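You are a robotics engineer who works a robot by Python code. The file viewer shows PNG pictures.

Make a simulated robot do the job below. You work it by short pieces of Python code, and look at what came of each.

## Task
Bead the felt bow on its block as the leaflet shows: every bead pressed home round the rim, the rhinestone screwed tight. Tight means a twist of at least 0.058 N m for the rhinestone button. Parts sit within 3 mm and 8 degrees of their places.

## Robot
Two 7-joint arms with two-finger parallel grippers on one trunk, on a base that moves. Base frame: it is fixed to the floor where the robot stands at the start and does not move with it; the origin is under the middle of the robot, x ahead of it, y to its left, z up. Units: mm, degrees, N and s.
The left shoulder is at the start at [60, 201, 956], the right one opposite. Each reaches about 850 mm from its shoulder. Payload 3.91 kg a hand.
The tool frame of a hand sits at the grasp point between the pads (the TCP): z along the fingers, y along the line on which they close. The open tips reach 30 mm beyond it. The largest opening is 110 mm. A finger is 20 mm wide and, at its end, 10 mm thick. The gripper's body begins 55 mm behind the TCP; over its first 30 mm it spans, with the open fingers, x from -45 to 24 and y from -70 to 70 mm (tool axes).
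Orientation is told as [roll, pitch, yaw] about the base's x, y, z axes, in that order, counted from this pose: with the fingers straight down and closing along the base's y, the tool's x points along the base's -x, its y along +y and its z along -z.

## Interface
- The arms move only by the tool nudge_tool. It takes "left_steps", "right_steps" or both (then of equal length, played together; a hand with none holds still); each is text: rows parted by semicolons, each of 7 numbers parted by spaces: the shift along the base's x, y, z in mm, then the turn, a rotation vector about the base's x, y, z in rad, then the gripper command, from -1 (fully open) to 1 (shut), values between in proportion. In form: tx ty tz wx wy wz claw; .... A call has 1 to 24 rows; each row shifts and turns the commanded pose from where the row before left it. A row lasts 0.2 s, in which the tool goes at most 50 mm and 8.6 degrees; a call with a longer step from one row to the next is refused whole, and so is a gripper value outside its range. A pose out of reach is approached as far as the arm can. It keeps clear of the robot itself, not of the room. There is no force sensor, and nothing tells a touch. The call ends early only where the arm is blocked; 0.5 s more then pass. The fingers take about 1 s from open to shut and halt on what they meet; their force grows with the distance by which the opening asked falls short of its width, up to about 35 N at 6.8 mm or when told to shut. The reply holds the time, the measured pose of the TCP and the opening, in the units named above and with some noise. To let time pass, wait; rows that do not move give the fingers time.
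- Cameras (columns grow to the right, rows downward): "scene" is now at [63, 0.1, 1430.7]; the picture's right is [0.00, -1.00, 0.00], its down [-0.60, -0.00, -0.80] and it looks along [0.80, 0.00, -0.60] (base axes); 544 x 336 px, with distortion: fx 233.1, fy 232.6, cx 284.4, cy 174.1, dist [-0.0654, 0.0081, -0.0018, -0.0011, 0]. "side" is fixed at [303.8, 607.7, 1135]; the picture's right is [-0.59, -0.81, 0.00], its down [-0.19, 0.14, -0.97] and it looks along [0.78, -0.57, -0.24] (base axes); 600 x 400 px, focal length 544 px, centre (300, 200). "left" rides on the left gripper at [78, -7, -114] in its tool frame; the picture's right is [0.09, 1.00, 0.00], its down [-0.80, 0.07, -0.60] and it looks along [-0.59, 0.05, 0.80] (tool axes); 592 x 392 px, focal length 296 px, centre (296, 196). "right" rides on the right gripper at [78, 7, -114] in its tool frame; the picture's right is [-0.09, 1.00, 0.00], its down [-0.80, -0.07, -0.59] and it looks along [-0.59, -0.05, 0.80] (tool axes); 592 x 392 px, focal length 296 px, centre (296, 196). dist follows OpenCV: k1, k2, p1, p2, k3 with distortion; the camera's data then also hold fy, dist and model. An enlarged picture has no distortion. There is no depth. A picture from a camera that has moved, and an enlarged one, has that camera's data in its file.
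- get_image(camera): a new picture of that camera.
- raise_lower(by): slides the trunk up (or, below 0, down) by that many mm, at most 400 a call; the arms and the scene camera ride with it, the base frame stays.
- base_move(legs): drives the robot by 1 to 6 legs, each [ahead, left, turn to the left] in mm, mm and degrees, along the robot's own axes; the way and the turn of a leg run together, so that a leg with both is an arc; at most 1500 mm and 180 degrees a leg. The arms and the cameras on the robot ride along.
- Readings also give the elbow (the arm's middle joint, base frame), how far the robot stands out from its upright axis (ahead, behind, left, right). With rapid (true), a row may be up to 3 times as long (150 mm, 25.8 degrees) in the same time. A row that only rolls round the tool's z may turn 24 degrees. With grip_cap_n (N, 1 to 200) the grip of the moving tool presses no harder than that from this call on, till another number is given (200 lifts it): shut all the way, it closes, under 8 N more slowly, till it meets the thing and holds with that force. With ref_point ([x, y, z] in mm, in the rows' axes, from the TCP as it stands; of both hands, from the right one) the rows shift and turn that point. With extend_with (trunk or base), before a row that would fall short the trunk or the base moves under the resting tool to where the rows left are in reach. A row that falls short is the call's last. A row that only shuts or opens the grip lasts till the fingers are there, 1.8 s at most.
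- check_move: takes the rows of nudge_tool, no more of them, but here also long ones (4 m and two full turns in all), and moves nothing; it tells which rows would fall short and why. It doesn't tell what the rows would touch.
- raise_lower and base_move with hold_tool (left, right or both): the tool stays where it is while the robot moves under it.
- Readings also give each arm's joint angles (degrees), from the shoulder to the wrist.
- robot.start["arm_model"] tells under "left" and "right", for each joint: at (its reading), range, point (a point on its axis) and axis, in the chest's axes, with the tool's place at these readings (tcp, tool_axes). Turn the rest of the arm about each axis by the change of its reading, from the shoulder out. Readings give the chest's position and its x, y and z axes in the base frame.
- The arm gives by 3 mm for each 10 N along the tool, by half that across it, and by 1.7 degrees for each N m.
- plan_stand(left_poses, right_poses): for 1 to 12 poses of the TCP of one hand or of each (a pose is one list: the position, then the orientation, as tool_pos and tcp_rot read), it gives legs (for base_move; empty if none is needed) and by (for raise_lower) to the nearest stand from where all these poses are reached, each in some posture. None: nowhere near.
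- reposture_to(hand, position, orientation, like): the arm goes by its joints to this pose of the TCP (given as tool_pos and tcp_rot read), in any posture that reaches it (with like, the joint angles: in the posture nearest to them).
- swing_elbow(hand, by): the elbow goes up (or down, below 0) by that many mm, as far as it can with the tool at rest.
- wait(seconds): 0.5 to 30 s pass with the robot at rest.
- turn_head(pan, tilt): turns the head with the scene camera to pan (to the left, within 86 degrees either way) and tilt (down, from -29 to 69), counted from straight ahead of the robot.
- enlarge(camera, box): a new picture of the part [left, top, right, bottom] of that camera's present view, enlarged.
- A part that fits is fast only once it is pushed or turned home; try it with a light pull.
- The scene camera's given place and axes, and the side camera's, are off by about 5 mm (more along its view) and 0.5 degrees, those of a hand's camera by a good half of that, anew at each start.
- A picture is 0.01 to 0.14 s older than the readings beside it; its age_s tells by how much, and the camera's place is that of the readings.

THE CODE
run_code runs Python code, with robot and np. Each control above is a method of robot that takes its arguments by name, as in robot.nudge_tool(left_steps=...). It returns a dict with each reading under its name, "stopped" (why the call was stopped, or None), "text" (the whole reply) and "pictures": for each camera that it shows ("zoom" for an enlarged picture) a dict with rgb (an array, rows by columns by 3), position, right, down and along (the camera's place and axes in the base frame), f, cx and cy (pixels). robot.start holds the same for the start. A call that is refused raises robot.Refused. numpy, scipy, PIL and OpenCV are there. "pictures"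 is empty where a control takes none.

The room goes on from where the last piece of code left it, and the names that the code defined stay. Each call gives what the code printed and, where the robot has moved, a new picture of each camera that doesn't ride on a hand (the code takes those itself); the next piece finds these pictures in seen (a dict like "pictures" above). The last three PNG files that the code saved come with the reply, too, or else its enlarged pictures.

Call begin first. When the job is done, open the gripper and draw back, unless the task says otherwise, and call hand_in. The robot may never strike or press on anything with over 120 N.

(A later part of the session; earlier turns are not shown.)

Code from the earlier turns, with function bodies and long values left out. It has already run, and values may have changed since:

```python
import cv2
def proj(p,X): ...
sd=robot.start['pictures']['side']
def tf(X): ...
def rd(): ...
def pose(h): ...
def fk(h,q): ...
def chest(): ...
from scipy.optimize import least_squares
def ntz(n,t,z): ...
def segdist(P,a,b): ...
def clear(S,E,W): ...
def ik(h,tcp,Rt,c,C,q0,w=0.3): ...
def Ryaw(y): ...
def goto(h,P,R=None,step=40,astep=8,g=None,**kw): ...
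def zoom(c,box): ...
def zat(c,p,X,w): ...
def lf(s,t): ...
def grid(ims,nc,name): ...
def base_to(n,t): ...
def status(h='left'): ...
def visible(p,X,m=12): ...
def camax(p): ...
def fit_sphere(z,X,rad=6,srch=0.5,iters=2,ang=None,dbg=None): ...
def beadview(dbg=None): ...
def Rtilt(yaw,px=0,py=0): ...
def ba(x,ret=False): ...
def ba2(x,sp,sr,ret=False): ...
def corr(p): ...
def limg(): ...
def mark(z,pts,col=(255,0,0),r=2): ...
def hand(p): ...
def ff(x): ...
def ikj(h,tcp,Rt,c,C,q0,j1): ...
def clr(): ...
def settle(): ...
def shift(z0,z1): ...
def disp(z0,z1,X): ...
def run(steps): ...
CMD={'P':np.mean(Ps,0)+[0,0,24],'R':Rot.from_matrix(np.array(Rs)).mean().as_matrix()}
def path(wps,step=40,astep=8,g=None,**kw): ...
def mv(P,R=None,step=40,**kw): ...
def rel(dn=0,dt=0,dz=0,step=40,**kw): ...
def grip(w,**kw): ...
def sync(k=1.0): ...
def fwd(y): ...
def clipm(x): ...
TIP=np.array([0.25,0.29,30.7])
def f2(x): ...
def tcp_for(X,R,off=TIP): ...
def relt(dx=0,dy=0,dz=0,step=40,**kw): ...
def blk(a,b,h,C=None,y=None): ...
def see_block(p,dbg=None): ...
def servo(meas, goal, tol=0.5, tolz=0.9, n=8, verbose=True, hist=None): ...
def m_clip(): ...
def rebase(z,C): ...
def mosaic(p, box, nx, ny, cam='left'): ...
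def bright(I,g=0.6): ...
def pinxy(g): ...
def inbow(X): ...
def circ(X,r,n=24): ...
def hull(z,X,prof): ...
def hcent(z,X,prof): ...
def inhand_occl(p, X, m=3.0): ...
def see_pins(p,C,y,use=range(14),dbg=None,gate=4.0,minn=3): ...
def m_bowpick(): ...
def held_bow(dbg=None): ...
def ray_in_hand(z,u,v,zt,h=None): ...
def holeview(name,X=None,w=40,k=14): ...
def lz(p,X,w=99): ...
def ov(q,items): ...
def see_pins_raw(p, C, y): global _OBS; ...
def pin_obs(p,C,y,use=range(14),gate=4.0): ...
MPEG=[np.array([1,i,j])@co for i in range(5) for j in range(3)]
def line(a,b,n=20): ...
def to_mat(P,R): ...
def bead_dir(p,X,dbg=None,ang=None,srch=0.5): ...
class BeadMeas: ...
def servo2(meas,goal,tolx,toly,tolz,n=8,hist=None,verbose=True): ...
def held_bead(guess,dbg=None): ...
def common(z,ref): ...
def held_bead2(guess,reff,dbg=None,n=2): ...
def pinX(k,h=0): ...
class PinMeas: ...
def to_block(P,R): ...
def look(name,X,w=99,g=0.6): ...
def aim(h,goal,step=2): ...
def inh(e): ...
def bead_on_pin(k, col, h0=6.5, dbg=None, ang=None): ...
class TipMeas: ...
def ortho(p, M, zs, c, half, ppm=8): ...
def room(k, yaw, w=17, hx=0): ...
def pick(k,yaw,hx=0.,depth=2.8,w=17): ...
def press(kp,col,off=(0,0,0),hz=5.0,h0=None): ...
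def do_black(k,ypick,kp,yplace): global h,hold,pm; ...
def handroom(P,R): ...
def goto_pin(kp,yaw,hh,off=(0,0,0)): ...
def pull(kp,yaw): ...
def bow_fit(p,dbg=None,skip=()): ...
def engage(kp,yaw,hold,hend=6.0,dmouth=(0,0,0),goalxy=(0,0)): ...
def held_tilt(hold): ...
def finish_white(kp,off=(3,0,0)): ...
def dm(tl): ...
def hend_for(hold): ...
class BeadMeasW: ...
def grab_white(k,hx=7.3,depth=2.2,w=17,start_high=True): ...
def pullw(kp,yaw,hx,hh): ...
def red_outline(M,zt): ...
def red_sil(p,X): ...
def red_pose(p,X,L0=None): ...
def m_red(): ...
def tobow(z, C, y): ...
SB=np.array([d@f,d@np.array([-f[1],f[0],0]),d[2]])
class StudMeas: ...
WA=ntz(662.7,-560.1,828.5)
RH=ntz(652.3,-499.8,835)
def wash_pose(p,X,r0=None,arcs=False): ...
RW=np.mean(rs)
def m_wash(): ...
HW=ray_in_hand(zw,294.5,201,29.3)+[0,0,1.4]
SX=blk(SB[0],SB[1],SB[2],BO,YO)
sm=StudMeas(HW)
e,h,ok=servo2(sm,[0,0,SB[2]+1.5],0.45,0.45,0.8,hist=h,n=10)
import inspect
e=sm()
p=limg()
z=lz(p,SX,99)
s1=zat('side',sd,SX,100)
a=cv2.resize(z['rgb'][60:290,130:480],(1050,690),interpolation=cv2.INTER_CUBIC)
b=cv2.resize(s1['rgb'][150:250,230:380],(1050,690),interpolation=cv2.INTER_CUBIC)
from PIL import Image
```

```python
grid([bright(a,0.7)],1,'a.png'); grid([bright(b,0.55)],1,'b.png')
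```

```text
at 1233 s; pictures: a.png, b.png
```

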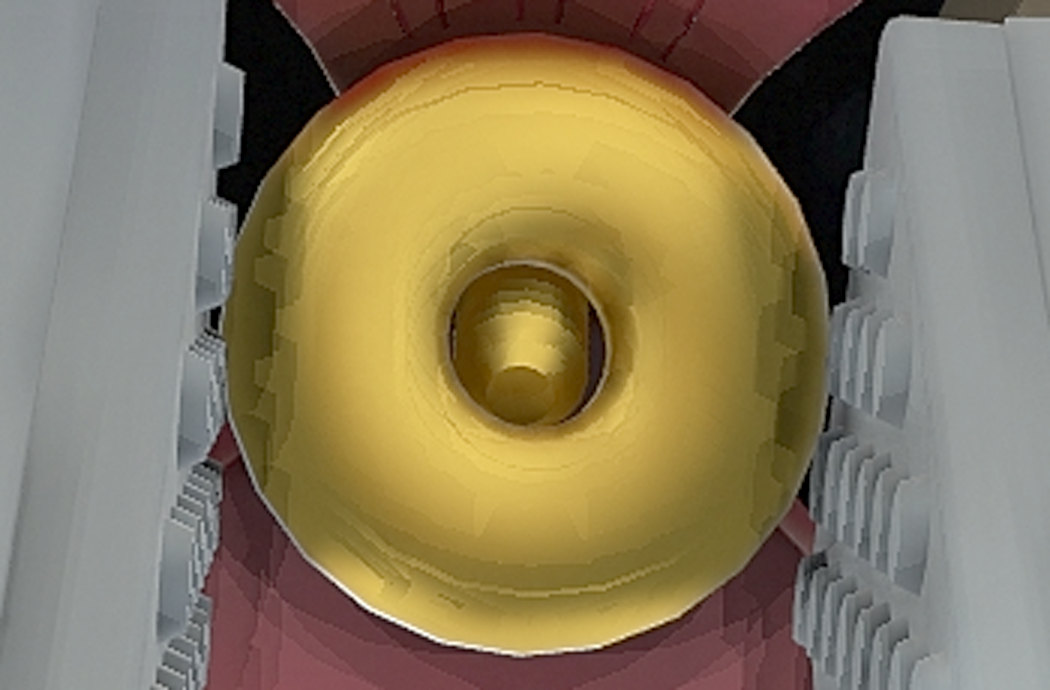

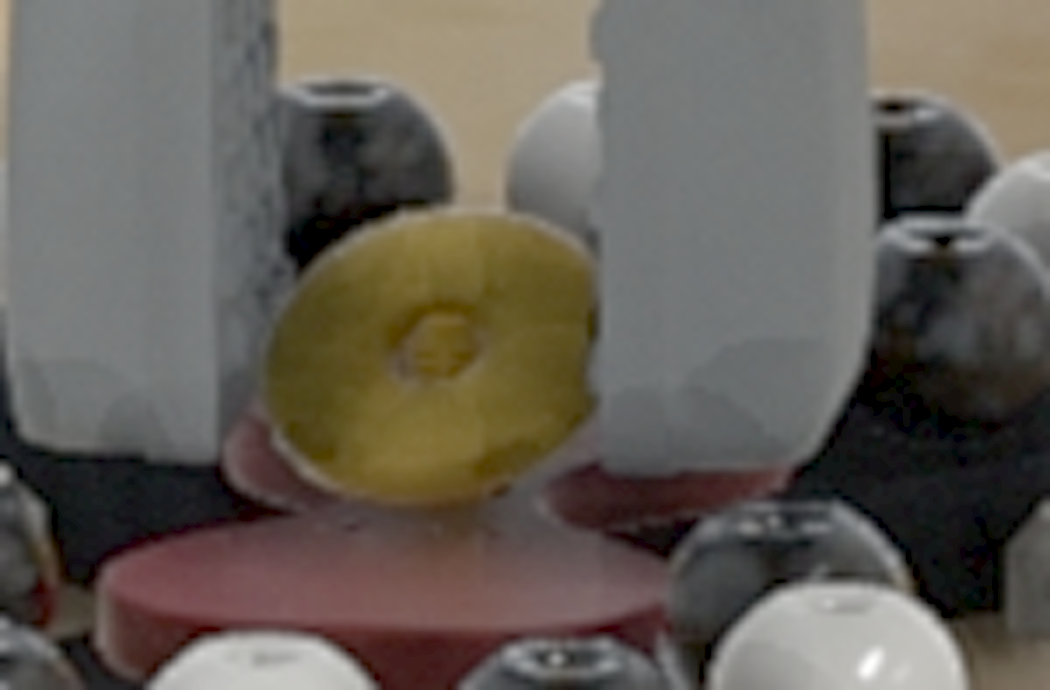

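```python
rel(0,0,6,step=2); rel(0,0,10,step=5); settle(); status()
grid(look(None,SX,g=0.8),2,'a.png')
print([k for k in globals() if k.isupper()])
print(MPEG if 'MPEG' in globals() else None)
```

```text
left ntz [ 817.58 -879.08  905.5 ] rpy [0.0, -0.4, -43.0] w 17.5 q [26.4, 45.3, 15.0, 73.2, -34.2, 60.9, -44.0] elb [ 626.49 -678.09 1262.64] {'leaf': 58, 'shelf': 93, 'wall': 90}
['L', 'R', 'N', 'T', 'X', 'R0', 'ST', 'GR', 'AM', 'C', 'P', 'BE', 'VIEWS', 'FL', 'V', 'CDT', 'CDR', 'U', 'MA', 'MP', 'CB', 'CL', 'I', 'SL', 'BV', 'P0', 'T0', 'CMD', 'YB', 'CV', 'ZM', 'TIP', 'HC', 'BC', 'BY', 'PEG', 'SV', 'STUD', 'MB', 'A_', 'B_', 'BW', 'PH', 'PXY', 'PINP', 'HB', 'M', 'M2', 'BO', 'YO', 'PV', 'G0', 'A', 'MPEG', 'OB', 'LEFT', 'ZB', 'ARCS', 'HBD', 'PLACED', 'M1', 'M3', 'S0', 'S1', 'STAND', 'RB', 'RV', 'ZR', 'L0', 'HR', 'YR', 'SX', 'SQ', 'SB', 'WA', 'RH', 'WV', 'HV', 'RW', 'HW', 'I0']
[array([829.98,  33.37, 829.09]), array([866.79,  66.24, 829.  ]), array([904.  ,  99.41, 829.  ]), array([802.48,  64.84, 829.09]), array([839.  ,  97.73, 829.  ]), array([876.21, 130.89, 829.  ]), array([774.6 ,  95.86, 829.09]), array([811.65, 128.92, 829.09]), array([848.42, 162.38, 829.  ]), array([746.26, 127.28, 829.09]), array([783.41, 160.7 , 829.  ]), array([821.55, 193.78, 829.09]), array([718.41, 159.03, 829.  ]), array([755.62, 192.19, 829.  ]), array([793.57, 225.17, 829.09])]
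at 1235 s; pictures: scene, side, a.png
```

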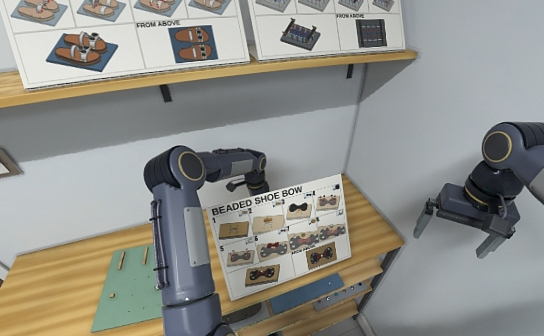

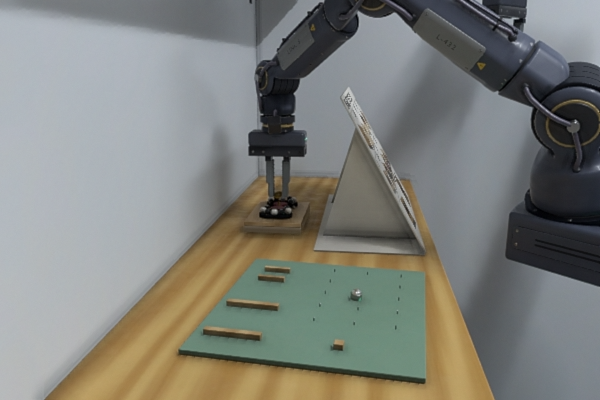

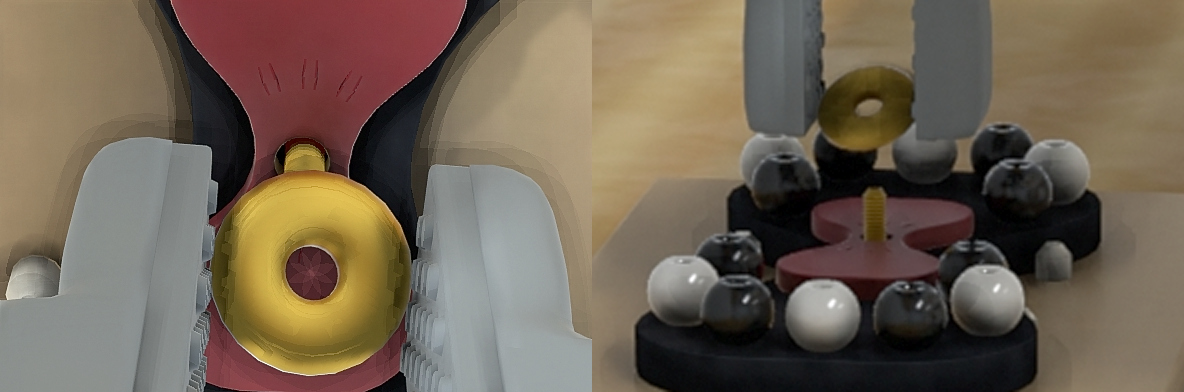

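```python
print(tf(WA),RW,tf(RH)); print([tf(m)[:2] for m in MPEG])
print(StudMeas.__dict__.keys()); print(sm.__dict__.keys())
```

```text
[ 662.7 -560.1  828.3] 8.969405335322634 [ 652.3 -499.8  835. ]
[array([ 588.41, -586.31]), array([ 637.53, -590.98]), array([ 687.15, -595.75]), array([ 592.81, -544.75]), array([ 641.75, -549.2 ]), array([ 691.38, -553.97]), array([ 596.63, -503.21]), array([ 646.07, -507.94]), array([ 695.6 , -512.18]), array([ 600.43, -461.07]), array([ 650.2 , -465.62]), array([ 700.38, -471.13]), array([ 604.8 , -419.07]), array([ 654.42, -423.84]), array([ 704.39, -429.28])]
dict_keys(['__module__', '__firstlineno__', '__init__', '__call__', '__static_attributes__', '__dict__', '__weakref__', '__doc__'])
dict_keys(['hold', 'log', 'p', 'C', 'y', 'dyaw'])
at 1235 s; pictures: none, as the robot has not moved
```

```python
R=Ryaw(10); WX=ntz(664.5,-572.5,826.9)
to_mat(tcp_for(WX+[0,0,12],R),R); status()
ims=look(None,WX+[0,0,8],g=0.8)
mv(tcp_for(WX+[0,0,3],R),step=2); settle(); status(); ims+=look(None,WX+[0,0,3],g=0.8)
grid(ims,2,'a.png')
```

```text
left ntz [ 664.66 -571.33  866.  ] rpy [0.1, -0.1, 9.9] w 17.5 q [59.1, 17.4, 0.8, 119.7, -23.4, 27.4, -30.4] elb [ 521.26 -553.56 1349.64] {'leaf': 75, 'shelf': 151, 'wall': 240}
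left ntz [ 663.39 -573.05  860.6 ] rpy [0.1, -0.1, 9.9] w 17.5 q [58.8, 18.4, 0.2, 120.0, -24.1, 26.1, -29.7] elb [ 526.12 -553.34 1346.38] {'leaf': 74, 'shelf': 150, 'wall': 242}
at 1241 s; pictures: scene, side, a.png
```

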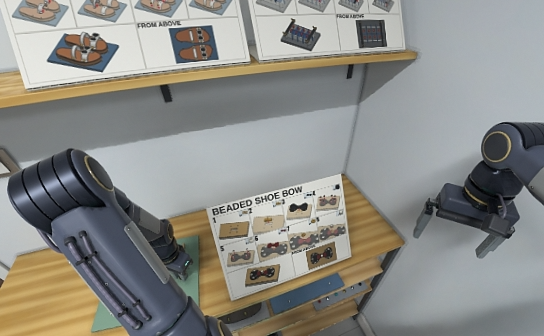

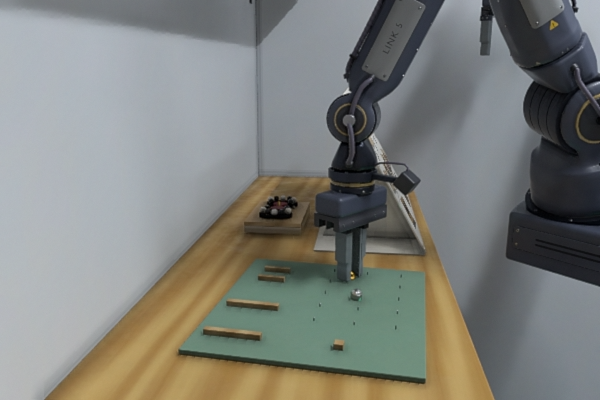

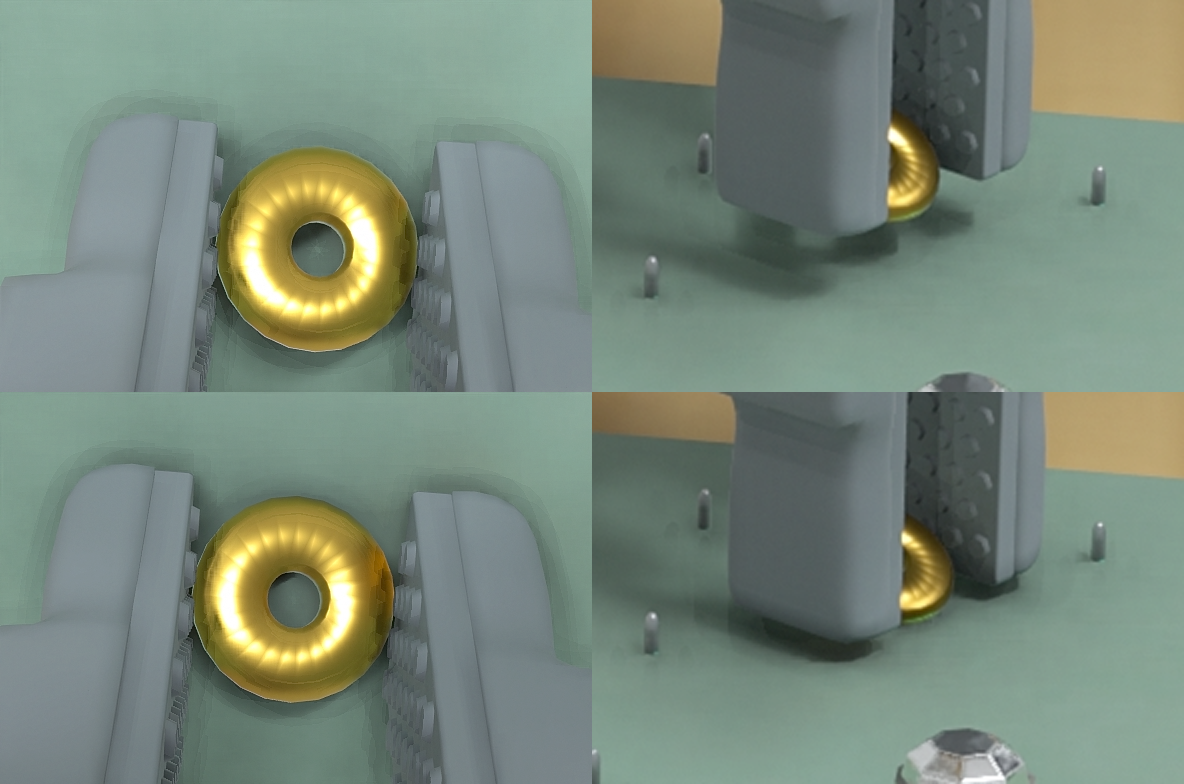

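```python
mv(tcp_for(WX+[0,0,0.3],R)+R@np.array([-1.5,0,0]),step=1); settle(); status(); ims=look(None,WX+[0,0,3],g=0.8)
grid(ims,2,'a.png')
```

```text
left ntz [ 664.48 -572.45  857.6 ] rpy [0.1, -0.1, 9.9] w 17.5 q [58.6, 19.0, 0.1, 119.6, -24.2, 25.9, -29.4] elb [ 528.98 -553.4  1344.4 ] {'leaf': 73, 'shelf': 149, 'wall': 240}
at 1243 s; pictures: scene, side, a.png
```

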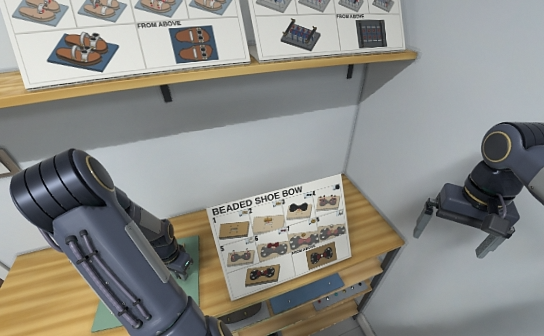

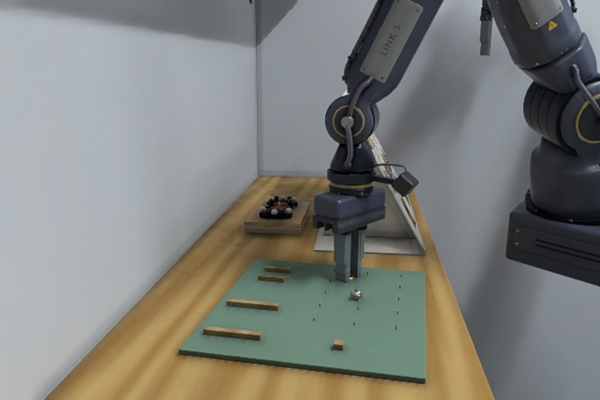

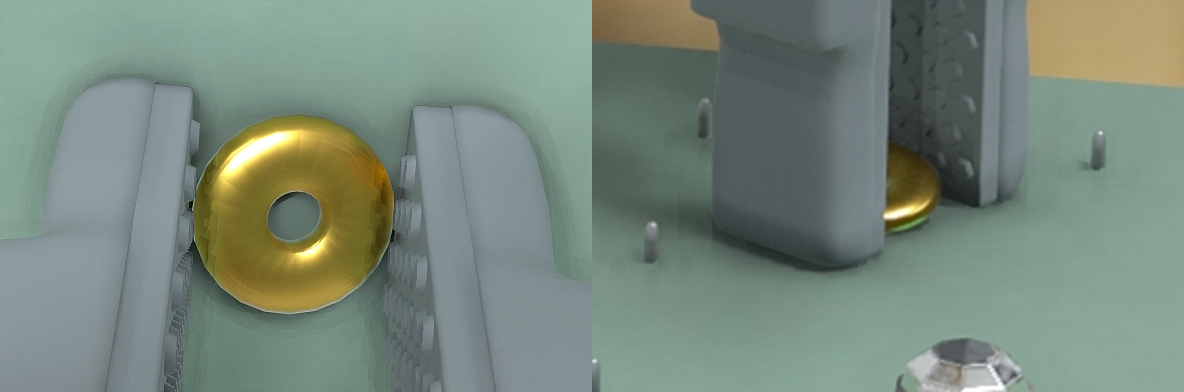

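```python
grip(25); settle(); status(); ims=look(None,WX+[0,0,3],g=0.8)
p=limg(); cen,r,res,z=wash_pose(p,WX+[0,0,1.8]); P,R_=hand(p); print(tf(cen),r,res, R_.T@(cen-P))
cen,r,res,z=wash_pose(p,WX+[0,0,1.8],RW); print(tf(cen),r,res, R_.T@(cen-P))
grid(ims,2,'a.png')
```

```text
left ntz [ 665.89 -572.65  857.2 ] rpy [0.0, 0.0, 9.9] w 24.8 q [58.6, 19.1, 0.2, 119.4, -24.2, 26.1, -29.5] elb [ 529.53 -553.28 1344.07] {'leaf': 73, 'shelf': 148, 'wall': 239}
[ 666.59 -573.86  828.7 ] 8.938168323891825 0.04308989225094528 [-0.17 -0.61 28.77]
[ 666.8  -574.    828.22] 8.938761148944968 0.045108688189964496 [-0.43 -0.6  29.25]
at 1244 s; pictures: scene, side, a.png
```

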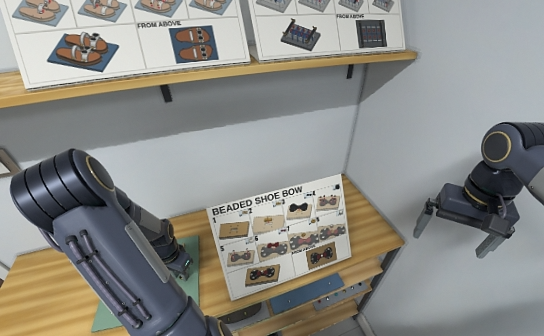

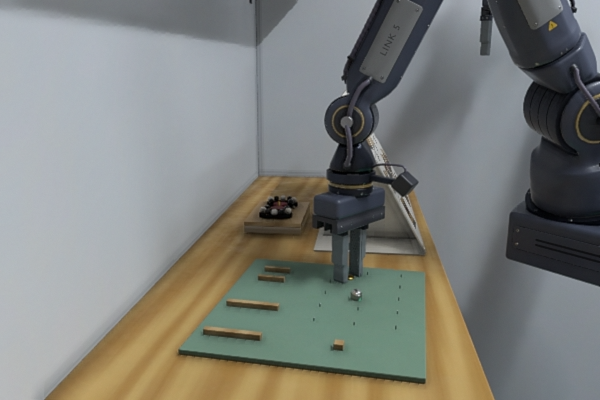

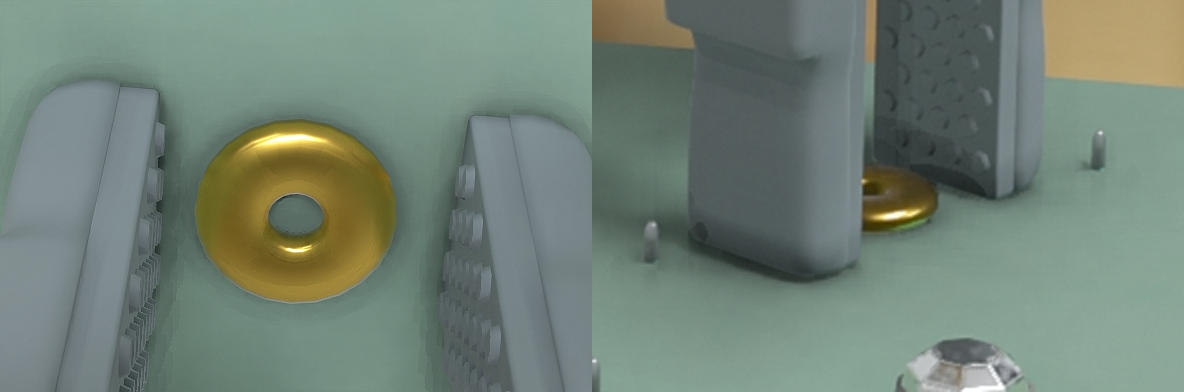

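```python
grip(0,grip_cap_n=14); settle(); status()
def wash_in_hand(zg=29.2):
    p=limg(); P,R_=hand(p); X=P+R_@np.array([0,0,zg]); cen,r,res,z=wash_pose(p,X,RW); c2,_,_,_=wash_pose(p,X)
    return R_.T@(cen-P),R_.T@(c2-P),res,z
print(wash_in_hand()[:3])
rel(0,0,12,step=3); settle()
o=wash_in_hand(); print(o[:3])
grid(look(None,WX+[0,0,14],g=0.8),2,'a.png')
```

```text
left ntz [ 665.82 -574.49  858.3 ] rpy [-0.1, -0.3, 9.8] w 17.3 q [58.7, 19.0, 0.3, 119.7, -24.0, 25.7, -29.6] elb [ 528.89 -553.32 1344.42] {'leaf': 73, 'shelf': 149, 'wall': 240}
(array([ 0.11,  0.27, 28.77]), array([-0.12,  0.29, 29.2 ]), 0.05599263082374417)
(array([-0.09,  0.26, 29.11]), array([-0.14,  0.27, 29.2 ]), 0.06027929517592234)
at 1247 s; pictures: scene, side, a.png
```

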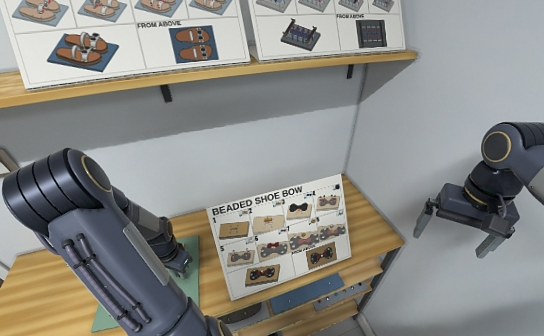

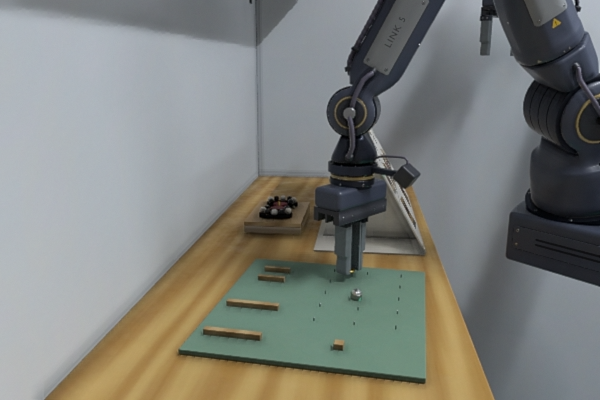

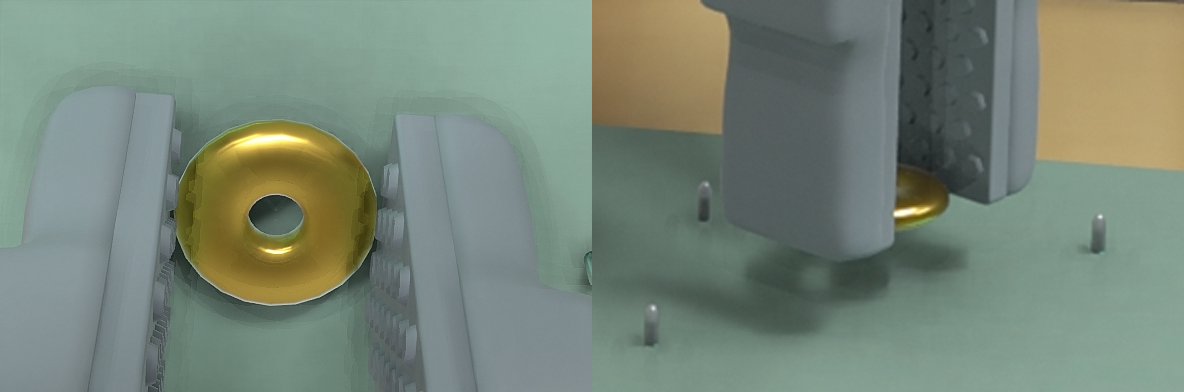

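```python
HW=np.array([-0.1,0.27,30.7]); R=Ryaw(-43.2)
to_block(tcp_for(SX+[0,0,8],R,HW),R); status()
sm=StudMeas(HW)
e,h,ok=servo2(sm,[0,0,SB[2]+4],0.5,0.5,0.8,n=4)
e,h,ok=servo2(sm,[0,0,SB[2]+1.2],0.3,0.3,0.6,n=6,hist=h)
print(wash_in_hand()[:3])
grid(look(None,SX,g=0.8),2,'a.png'); status()
```

```text
left ntz [ 816.89 -878.63  903.  ] rpy [-0.1, -0.2, -42.9] w 17.3 q [26.4, 45.7, 15.1, 73.1, -34.7, 60.9, -43.5] elb [ 627.49 -678.37 1259.61] {'leaf': 55, 'shelf': 94, 'wall': 90}
  servo [[0.12, 0.33, 4.31], [0.15, 0.39, 0.41]] 
  servo [[0.15, 0.39, 3.2], [0.91, -0.31, -0.35], [0.84, -0.31, -0.3], [-0.08, -0.61, -0.47], [-0.48, 1.0, -0.31], [-0.07, 0.14, -0.33]] 
(array([ 0.04,  0.23, 28.95]), array([-0.09,  0.24, 29.2 ]), 0.09269645569405771)
left ntz [ 816.53 -878.68  895.5 ] rpy [-0.1, -0.2, -42.9] w 17.3 q [27.4, 46.6, 16.5, 73.3, -36.3, 60.5, -42.6] elb [ 631.17 -676.69 1254.14] {'leaf': 50, 'shelf': 96, 'wall': 91}
at 1258 s; pictures: scene, side, a.png
```

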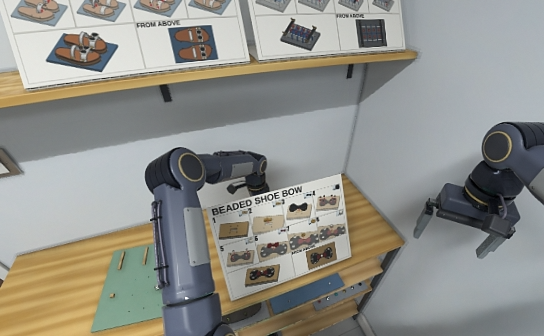

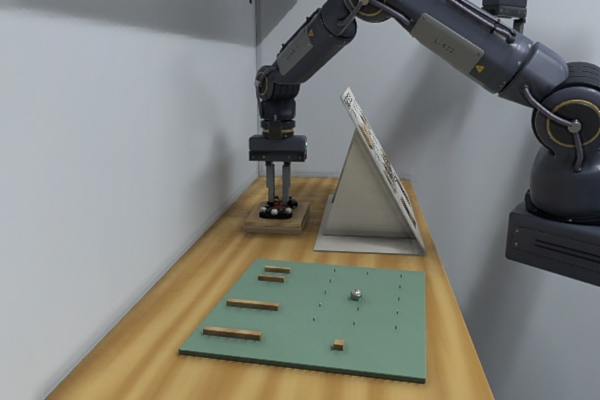

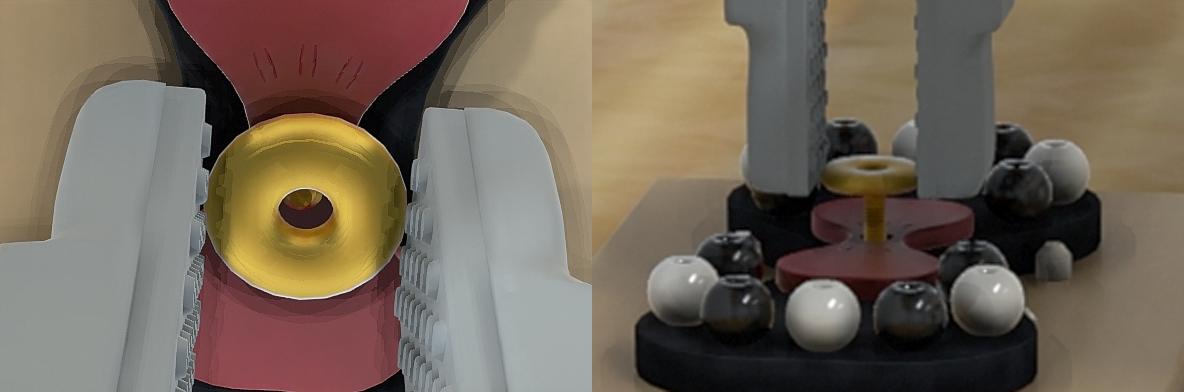

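```python
aim(h,[-0.0,0.0,SB[2]-1.7],step=1)
e=sm(); print(inh(e)); h.append(e-CMD['P'])
grid(look(None,SX,g=0.8),2,'a.png'); status()
```

```text
[-0.13  0.19 10.1 ]
left ntz [ 815.3  -879.41  892.1 ] rpy [-0.1, -0.2, -42.9] w 17.3 q [27.4, 46.9, 16.4, 73.3, -36.3, 60.2, -42.6] elb [ 631.98 -677.4  1252.7 ] {'leaf': 49, 'shelf': 96, 'wall': 91}
at 1259 s; pictures: scene, side, a.png
```

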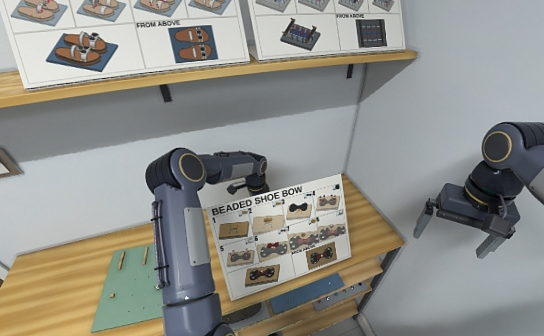

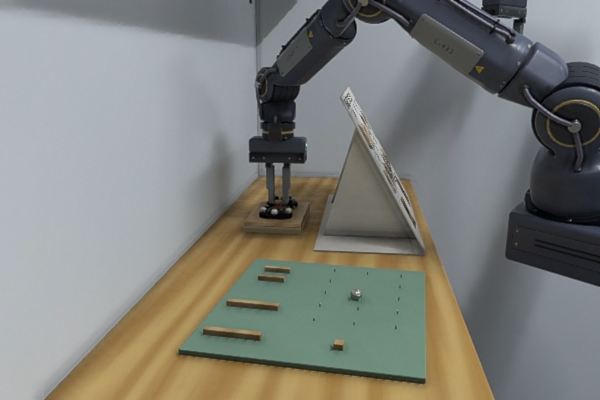

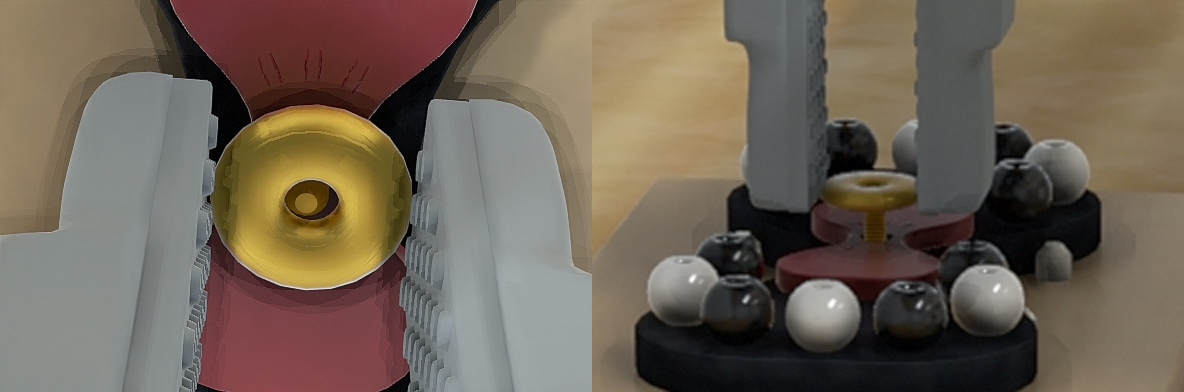

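```python
grip(22); settle()
ims=look(None,SX,g=0.8); status()
grid(ims,2,'a.png')
```

```text
left ntz [ 815.44 -879.42  892.1 ] rpy [-0.2, -0.2, -42.9] w 22.3 q [27.4, 46.9, 16.4, 73.2, -36.3, 60.3, -42.7] elb [ 631.98 -677.4  1252.74] {'leaf': 49, 'shelf': 96, 'wall': 90}
at 1261 s; pictures: scene, side, a.png
```

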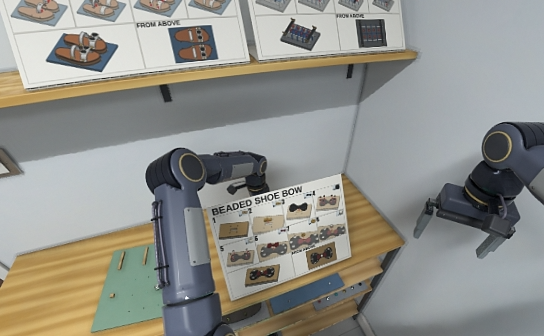

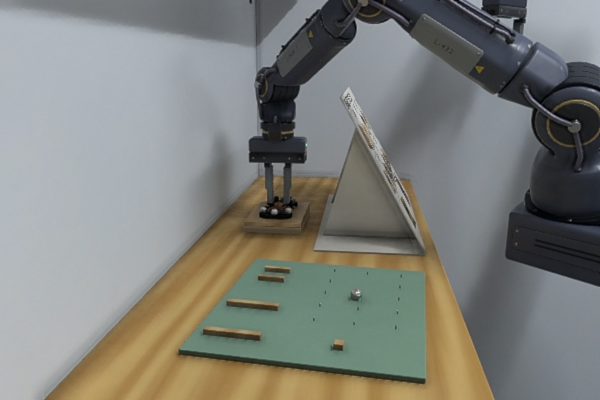

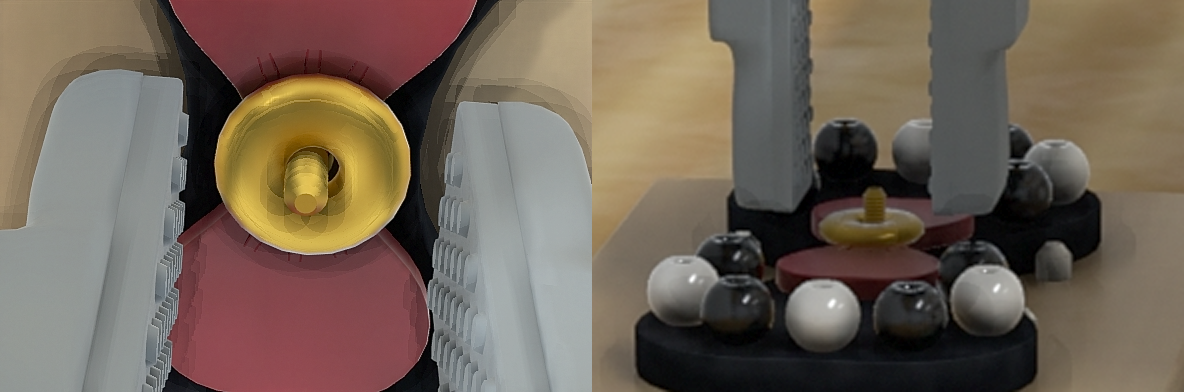

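```python
rel(0,0,25,step=8); settle(); grip(60); 
p=limg(); C,y,used,rms=bow_fit(p); print(y,used,rms)
o=red_pose(p,SX+[0,0,-9.6]); print(tf(o[0]),o[1],o[2])
ims=[bright(lz(p,SX,200)['rgb'],0.8)]
grid(ims,1,'a.png')
```

```text
-42.941649482215375 [10, 3, 5, 8, 12, 1] 0.16306199346034575
[ 816.39 -864.28  854.64] 47.76381616746136 7.291424392076625
at 1264 s; pictures: scene, side, a.png
```

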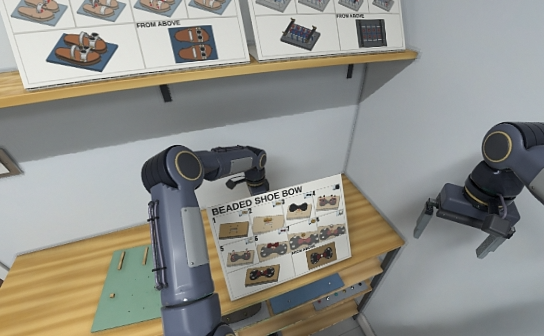

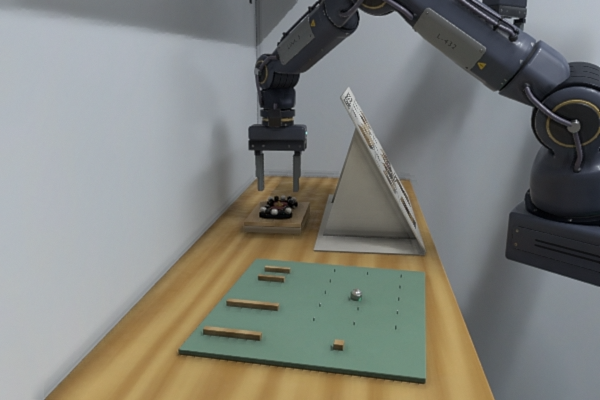

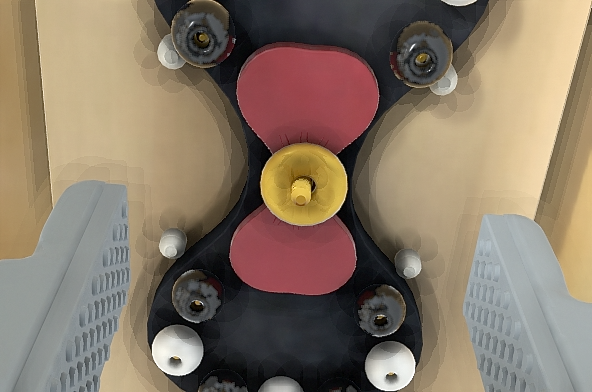

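```python
def red_yaw(p,X):
    z=lz(p,X,170); I=cv2.GaussianBlur(z['rgb'],(0,0),0.8).astype(float)
    m=((I[...,0]>1.6*I[...,1])&(I[...,0]>1.35*I[...,2])&(I[...,2]>0.85*I[...,1])&(I[...,0]>45)).astype('uint8'); m=cv2.morphologyEx(m,cv2.MORPH_OPEN,np.ones((5,5)))
    cs=sorted(cv2.findContours(m,cv2.RETR_EXTERNAL,cv2.CHAIN_APPROX_NONE)[0],key=cv2.contourArea)[::-1][:2]; out=[]; o=p['position']
    for c in cs:
        c=c[:,0]+0.5; D=((c[:,0]-z['cx'])/z['f'])[:,None]*z['right']+((c[:,1]-z['cy'])/z['f'])[:,None]*z['down']+z['along']; P=o+D*((X[2]-o[2])/D[:,2])[:,None]
        mo=cv2.moments((P[:,:2]-X[:2]).astype('float32')); out.append((np.array([mo['m10'],mo['m01']])/mo['m00'],abs(mo['m00'])))
    d=out[0][0]-out[1][0]; return (np.degrees(np.arctan2(d[1],d[0]))+90)%180-90,[round(o[1]) for o in out],np.linalg.norm(d)
print(red_yaw(p,SX+[0,0,-10.6]))
R=Ryaw(-70); RX=np.r_[RH[:2],826.9]
grip(34)
to_mat(tcp_for(RX+[0,0,22],R),R); status()
ims=look(None,RX+[0,0,7],g=0.8); grid(ims,2,'a.png')
```

```text
(np.float64(-43.11306638441499), [481, 460], np.float64(35.727384805631026))
left ntz [ 652.26 -500.09  877.1 ] rpy [-0.1, -0.4, -69.6] w 33.7 q [85.3, 15.4, 16.6, 116.9, -21.5, 31.3, -124.2] elb [ 490.93 -518.53 1350.09] {'leaf': 148, 'shelf': 172, 'wall': 254}
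at 1270 s; pictures: scene, side, a.png
```

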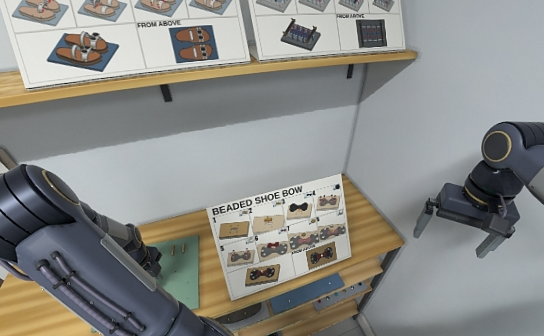

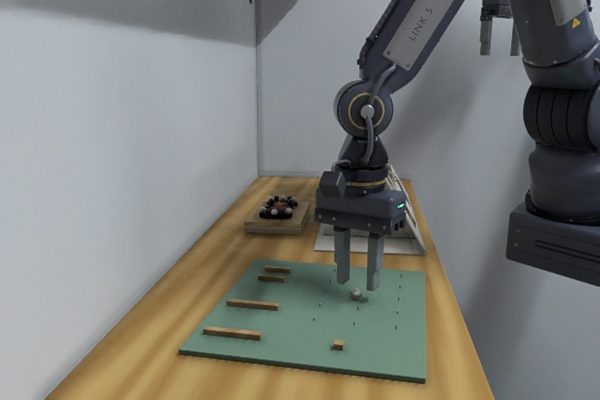

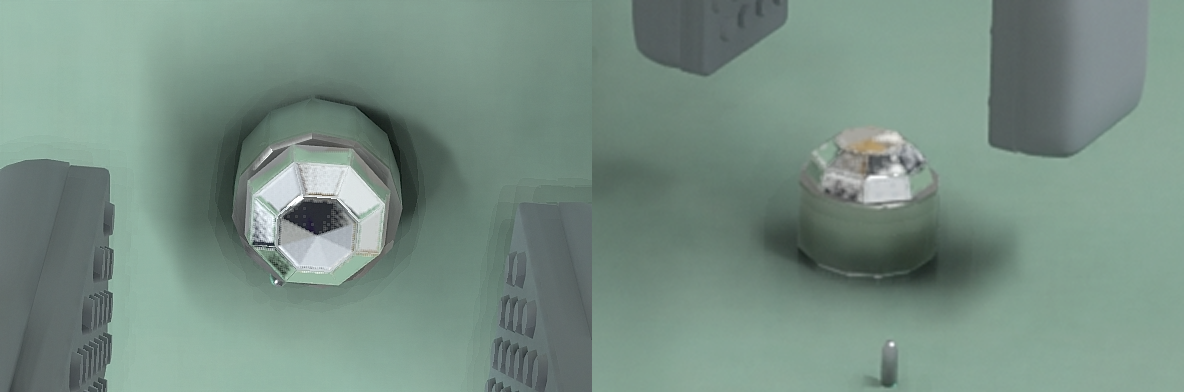

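```python
pR=limg(); zR=lz(pR,RX+[0,0,7],99)
a=cv2.resize(zR['rgb'][80:300,200:440],None,fx=4,fy=4,interpolation=cv2.INTER_CUBIC); grid([bright(a,0.9)],1,'a.png')
sR=zat('side',sd,RX+[0,0,7],100); b=cv2.resize(sR['rgb'][140:270,220:380],None,fx=6,fy=6,interpolation=cv2.INTER_CUBIC); grid([bright(b,0.9)],1,'b.png')
```

```text
at 1270 s; pictures: a.png, b.png
```

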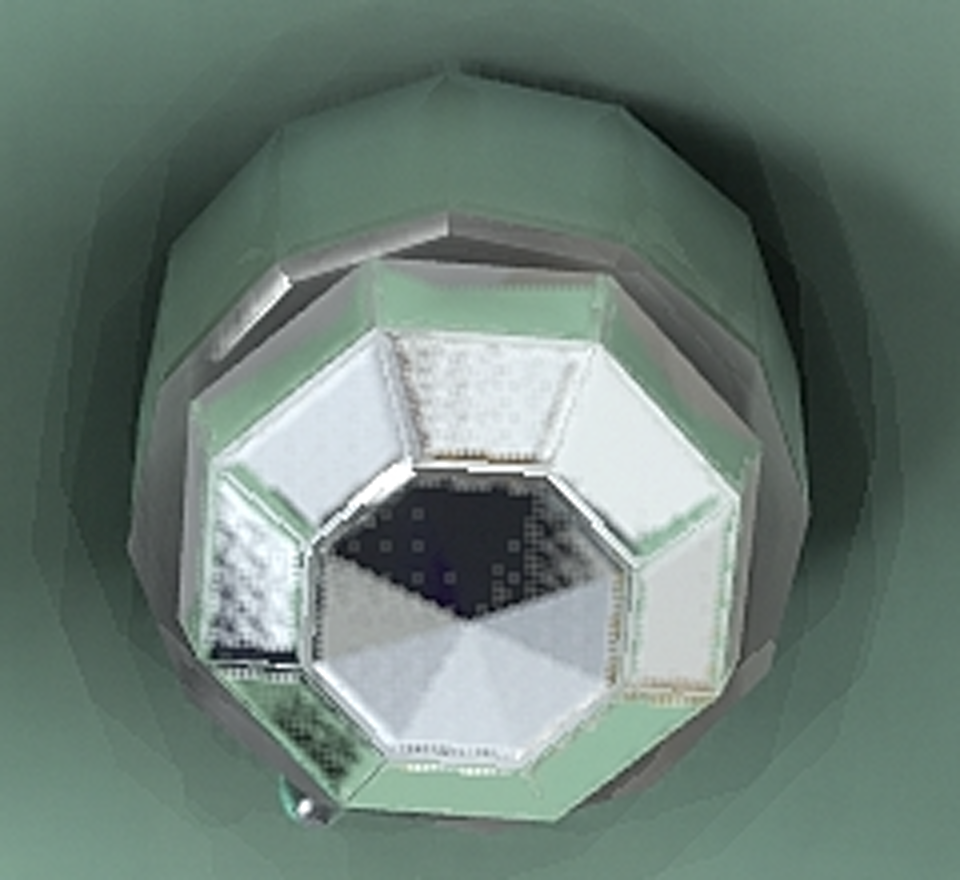

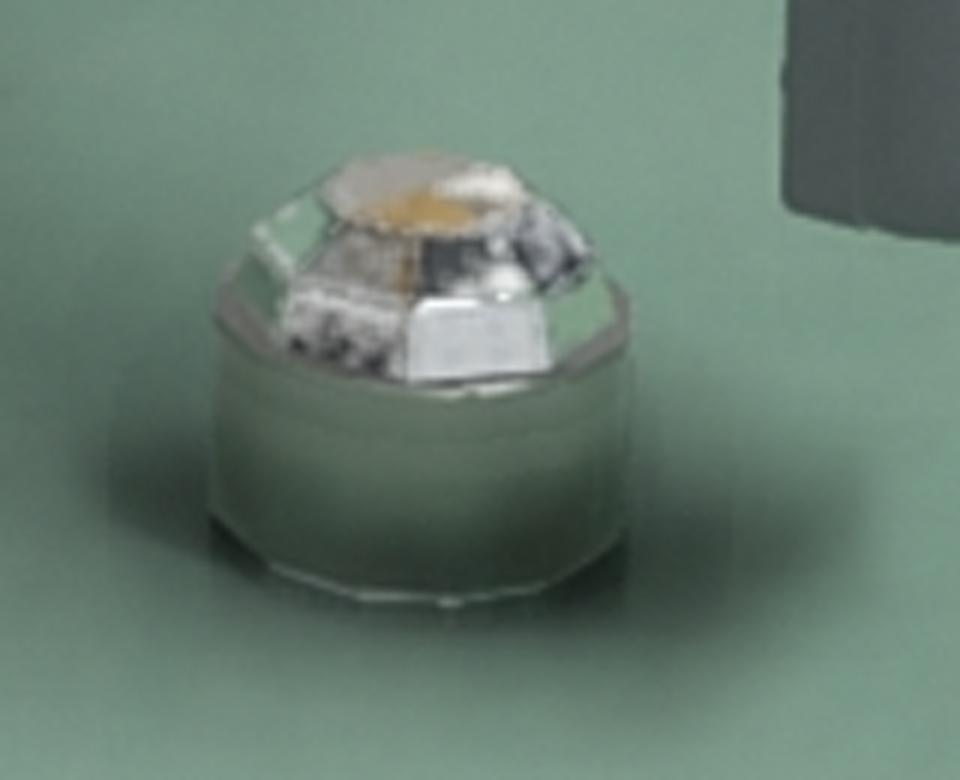

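```python
f4=lambda L:np.array([(200+u/4,80+v/4) for u,v in L])
bot=f4([(172,247),(280,127),(450,70),(622,105),(750,215)])
top=f4([(130,547),(160,390),(279,268),(448,210),(628,248),(759,358),(808,520)])
gir=f4([(180,625),(190,405),(372,260),(610,276),(762,440)])
mid=f4([(200,660),(212,468),(377,328),(598,342),(738,498),(720,700),(556,820),(340,803)])
tab=f4([(300,675),(308,545),(412,462),(552,468),(636,560),(625,695),(522,770),(385,758)])
def ring(c,r,h,a,n,ks): t=np.radians(a-360/n*np.array(ks)); return c+np.c_[r*np.cos(t),r*np.sin(t),np.full(len(t),h)]
# image top = heading yaw+180 = 110 deg ; going right in the picture = clockwise from above
def rmodel(x):
    c=np.r_[x[:2],826.9]
    return [ring(c,x[3],0.3,x[2],12,range(-2,3)),ring(c,x[3],x[4],x[2],12,range(-3,4)),ring(c,x[6],x[7],x[5],8,range(-2,3)),ring(c,x[8],x[9],x[5],8,range(-2,6)),ring(c,x[10],x[11],x[5],8,range(-2,6))]
fr=lambda x:np.concatenate([(proj(zR,m)-o).ravel() for m,o in zip(rmodel(x),[bot,top,gir,mid,tab])])
s=least_squares(fr,np.r_[RX[:2],110,8,9,132,7,9,6,12,4,14]); print(np.round(s.x,2),np.std(s.fun)); RM=s.x.copy()
print(tf(np.r_[s.x[:2],826.9])); P,R_=hand(pR); print(R_.T@(np.r_[s.x[:2],826.9]-P))
```

```text
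[812.03 138.95 118.57   8.11   8.54 133.77   7.3    8.53   6.66  11.02   4.16  12.96] 0.619110384474126
[ 653.68 -501.4   826.9 ]
[ 1.28  1.17 51.7 ]
at 1270 s; pictures: none, as the robot has not moved
```

```python
from scipy.ndimage import map_coordinates
from scipy.optimize import minimize
def rs_edges(c,a,Rt=np.eye(3)):
    # a = heading of a cup vertex; c = centre of bottom
    o=np.zeros(3); a8=a+15.2
    G=ring(o,7.3,8.53,a8,8,range(8)); M_=ring(o,6.66,11.02,a8,8,range(8)); T_=ring(o,4.16,12.96,a8,8,range(8))
    E=[]
    for k in range(8):
        j=(k+1)%8; E+=[(T_[k],T_[j]),(M_[k],M_[j]),(M_[k],T_[k])]
    return np.array(E)@Rt.T+c
def rs_fit(p,X0,a0=None,srch=1.5,fitz=False):
    z=lz(p,X0+[0,0,7],99); I=cv2.GaussianBlur(z['rgb'].astype('float32'),(0,0),1.0)
    gx=cv2.Sobel(I,cv2.CV_32F,1,0); gy=cv2.Sobel(I,cv2.CV_32F,0,1); ts=np.linspace(0.12,0.88,9)
    Jxx=(gx*gx).sum(2); Jyy=(gy*gy).sum(2); Jxy=(gx*gy).sum(2)
    Js=[[cv2.GaussianBlur(J,(0,0),sg) for J in (Jxx,Jyy,Jxy)] for sg in (2.0,0.8)]
    def sc(x,l=0):
        E=rs_edges(np.r_[x[:2],x[3] if len(x)>3 else X0[2]],x[2]); A=proj(z,E[:,0]); B=proj(z,E[:,1]); d=B-A; n=np.c_[-d[:,1],d[:,0]]/np.linalg.norm(d,axis=1)[:,None]
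        Q=A[:,None]+d[:,None]*ts[None,:,None]-0.5; co=[Q[...,1],Q[...,0]]; a,b,c=[map_coordinates(J,co,order=1,mode='nearest') for J in Js[l]]
        nx,ny=n[:,:1],n[:,1:]; v=a*nx*nx+b*ny*ny+2*c*nx*ny; u=a+b-v
        return -np.mean(np.log(1+np.maximum(v,0)/400)-0.6*np.log(1+np.maximum(u,0)/400))
    g=np.arange(-srch,srch+0.01,0.5); As=np.arange(0,45,5) if a0 is None else a0+np.arange(-20,25,5)
    c=sorted([(sc([X0[0]+i,X0[1]+j,a]),X0[0]+i,X0[1]+j,a) for i in g for j in g for a in As])[:3]; best=None
    for q in c:
        x=np.array(q[1:]+((X0[2],) if fitz else ()))
        for l in (0,1):
            r=minimize(sc,x,args=(l,),method='Nelder-Mead',options=dict(initial_simplex=np.vstack([x,x+np.diag([0.2,0.2,2,0.4][:len(x)])]),xatol=0.01,fatol=1e-4)); x=r.x
        if best is None or r.fun<best.fun: best=r
    x=best.x; C=np.r_[x[:2],x[3] if fitz else X0[2]]; im=bright(z['rgb'],0.9).copy()
    for A,B in rs_edges(C,x[2]): cv2.line(im,tuple(np.round((proj(z,A)-.5)*16).astype(int)),tuple(np.round((proj(z,B)-.5)*16).astype(int)),(255,0,0),1,cv2.LINE_AA,4)
    return C,x[2],-best.fun,im
RX=np.r_[RM[:2],826.9]
o=rs_fit(pR,RX,118.57); print(o[0]-RX,o[1:3]); ims=[o[3]]
R=Ryaw(-76.4); grip(26); mv(tcp_for(RX+[0,0,10],R),R,step=5); settle()
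def rmeas():
    global RO
    p=limg(); P,R_=hand(p); Pr=pose('left')[0]; RO=rs_fit(p,RX,118.57,srch=2.5); return P+R_@TIP-RO[0]
e=rmeas(); print(inh(e),RO[1:3]); ims.append(RO[3]); status()
grid(ims,2,'a.png')
```

```text
[0.04 0.01 0.  ] (np.float64(118.24951685813939), np.float64(3.265847880221693))
[-1.15 -0.18  9.77] (np.float64(118.75109667513652), np.float64(2.9560828037886093))
left ntz [ 652.1  -500.51  866.3 ] rpy [0.1, -0.4, -75.9] w 25.9 q [85.9, 17.3, 17.2, 116.9, -23.4, 29.7, -128.9] elb [ 497.32 -512.11 1343.42] {'leaf': 148, 'shelf': 172, 'wall': 254}
at 1273 s; pictures: scene, side, a.png
```

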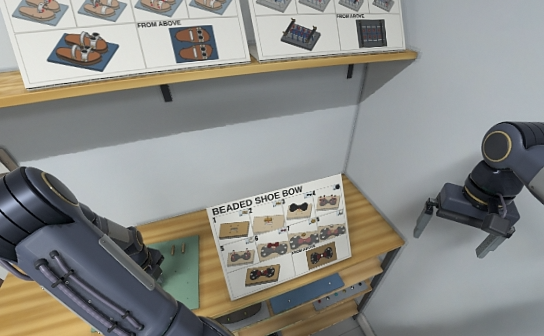

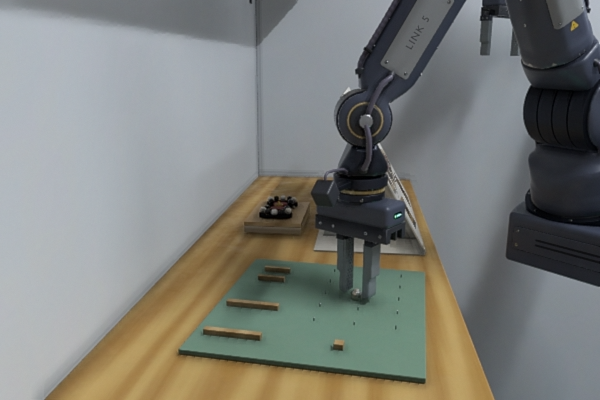

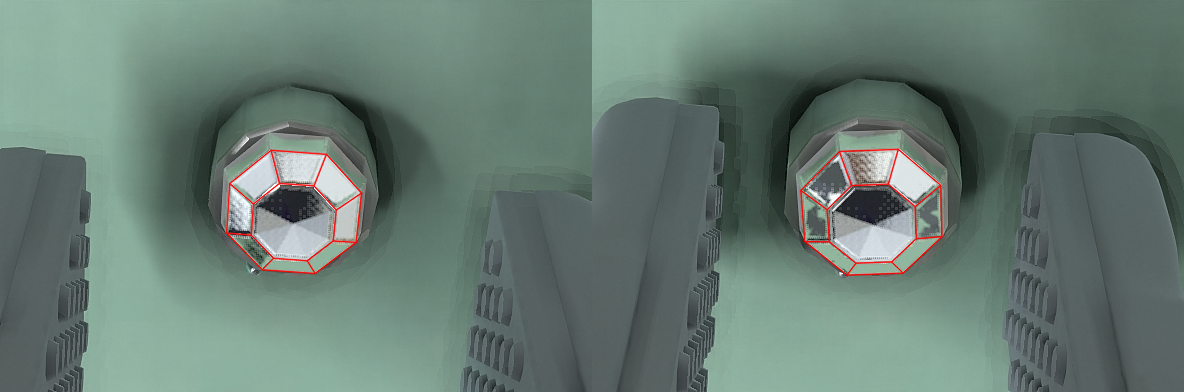

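```python
e,h,ok=servo2(rmeas,[0,0,2.0],0.35,0.6,0.6,n=7)
ims=look(None,RX+[0,0,7],g=0.8)
grip(0,grip_cap_n=12); settle(); status()
e=rmeas(); print(inh(e),RO[1:3]); ims+=look(None,RX+[0,0,7],g=0.8)
grid(ims,2,'a.png')
```

```text
servo [[-1.15, -0.18, 7.77], [0.71, 0.54, -1.47], [0.08, -0.29, 0.4]] 
left ntz [ 652.09 -500.79  859.3 ] rpy [-0.1, -0.2, -76.0] w 15.3 q [85.0, 18.6, 16.2, 116.8, -24.9, 28.5, -127.6] elb [ 503.12 -509.58 1338.75] {'leaf': 147, 'shelf': 171, 'wall': 254}
[ 0.12 -0.18  1.15] (np.float64(116.85267939633238), np.float64(3.0313310537202263))
at 1277 s; pictures: scene, side, a.png
```

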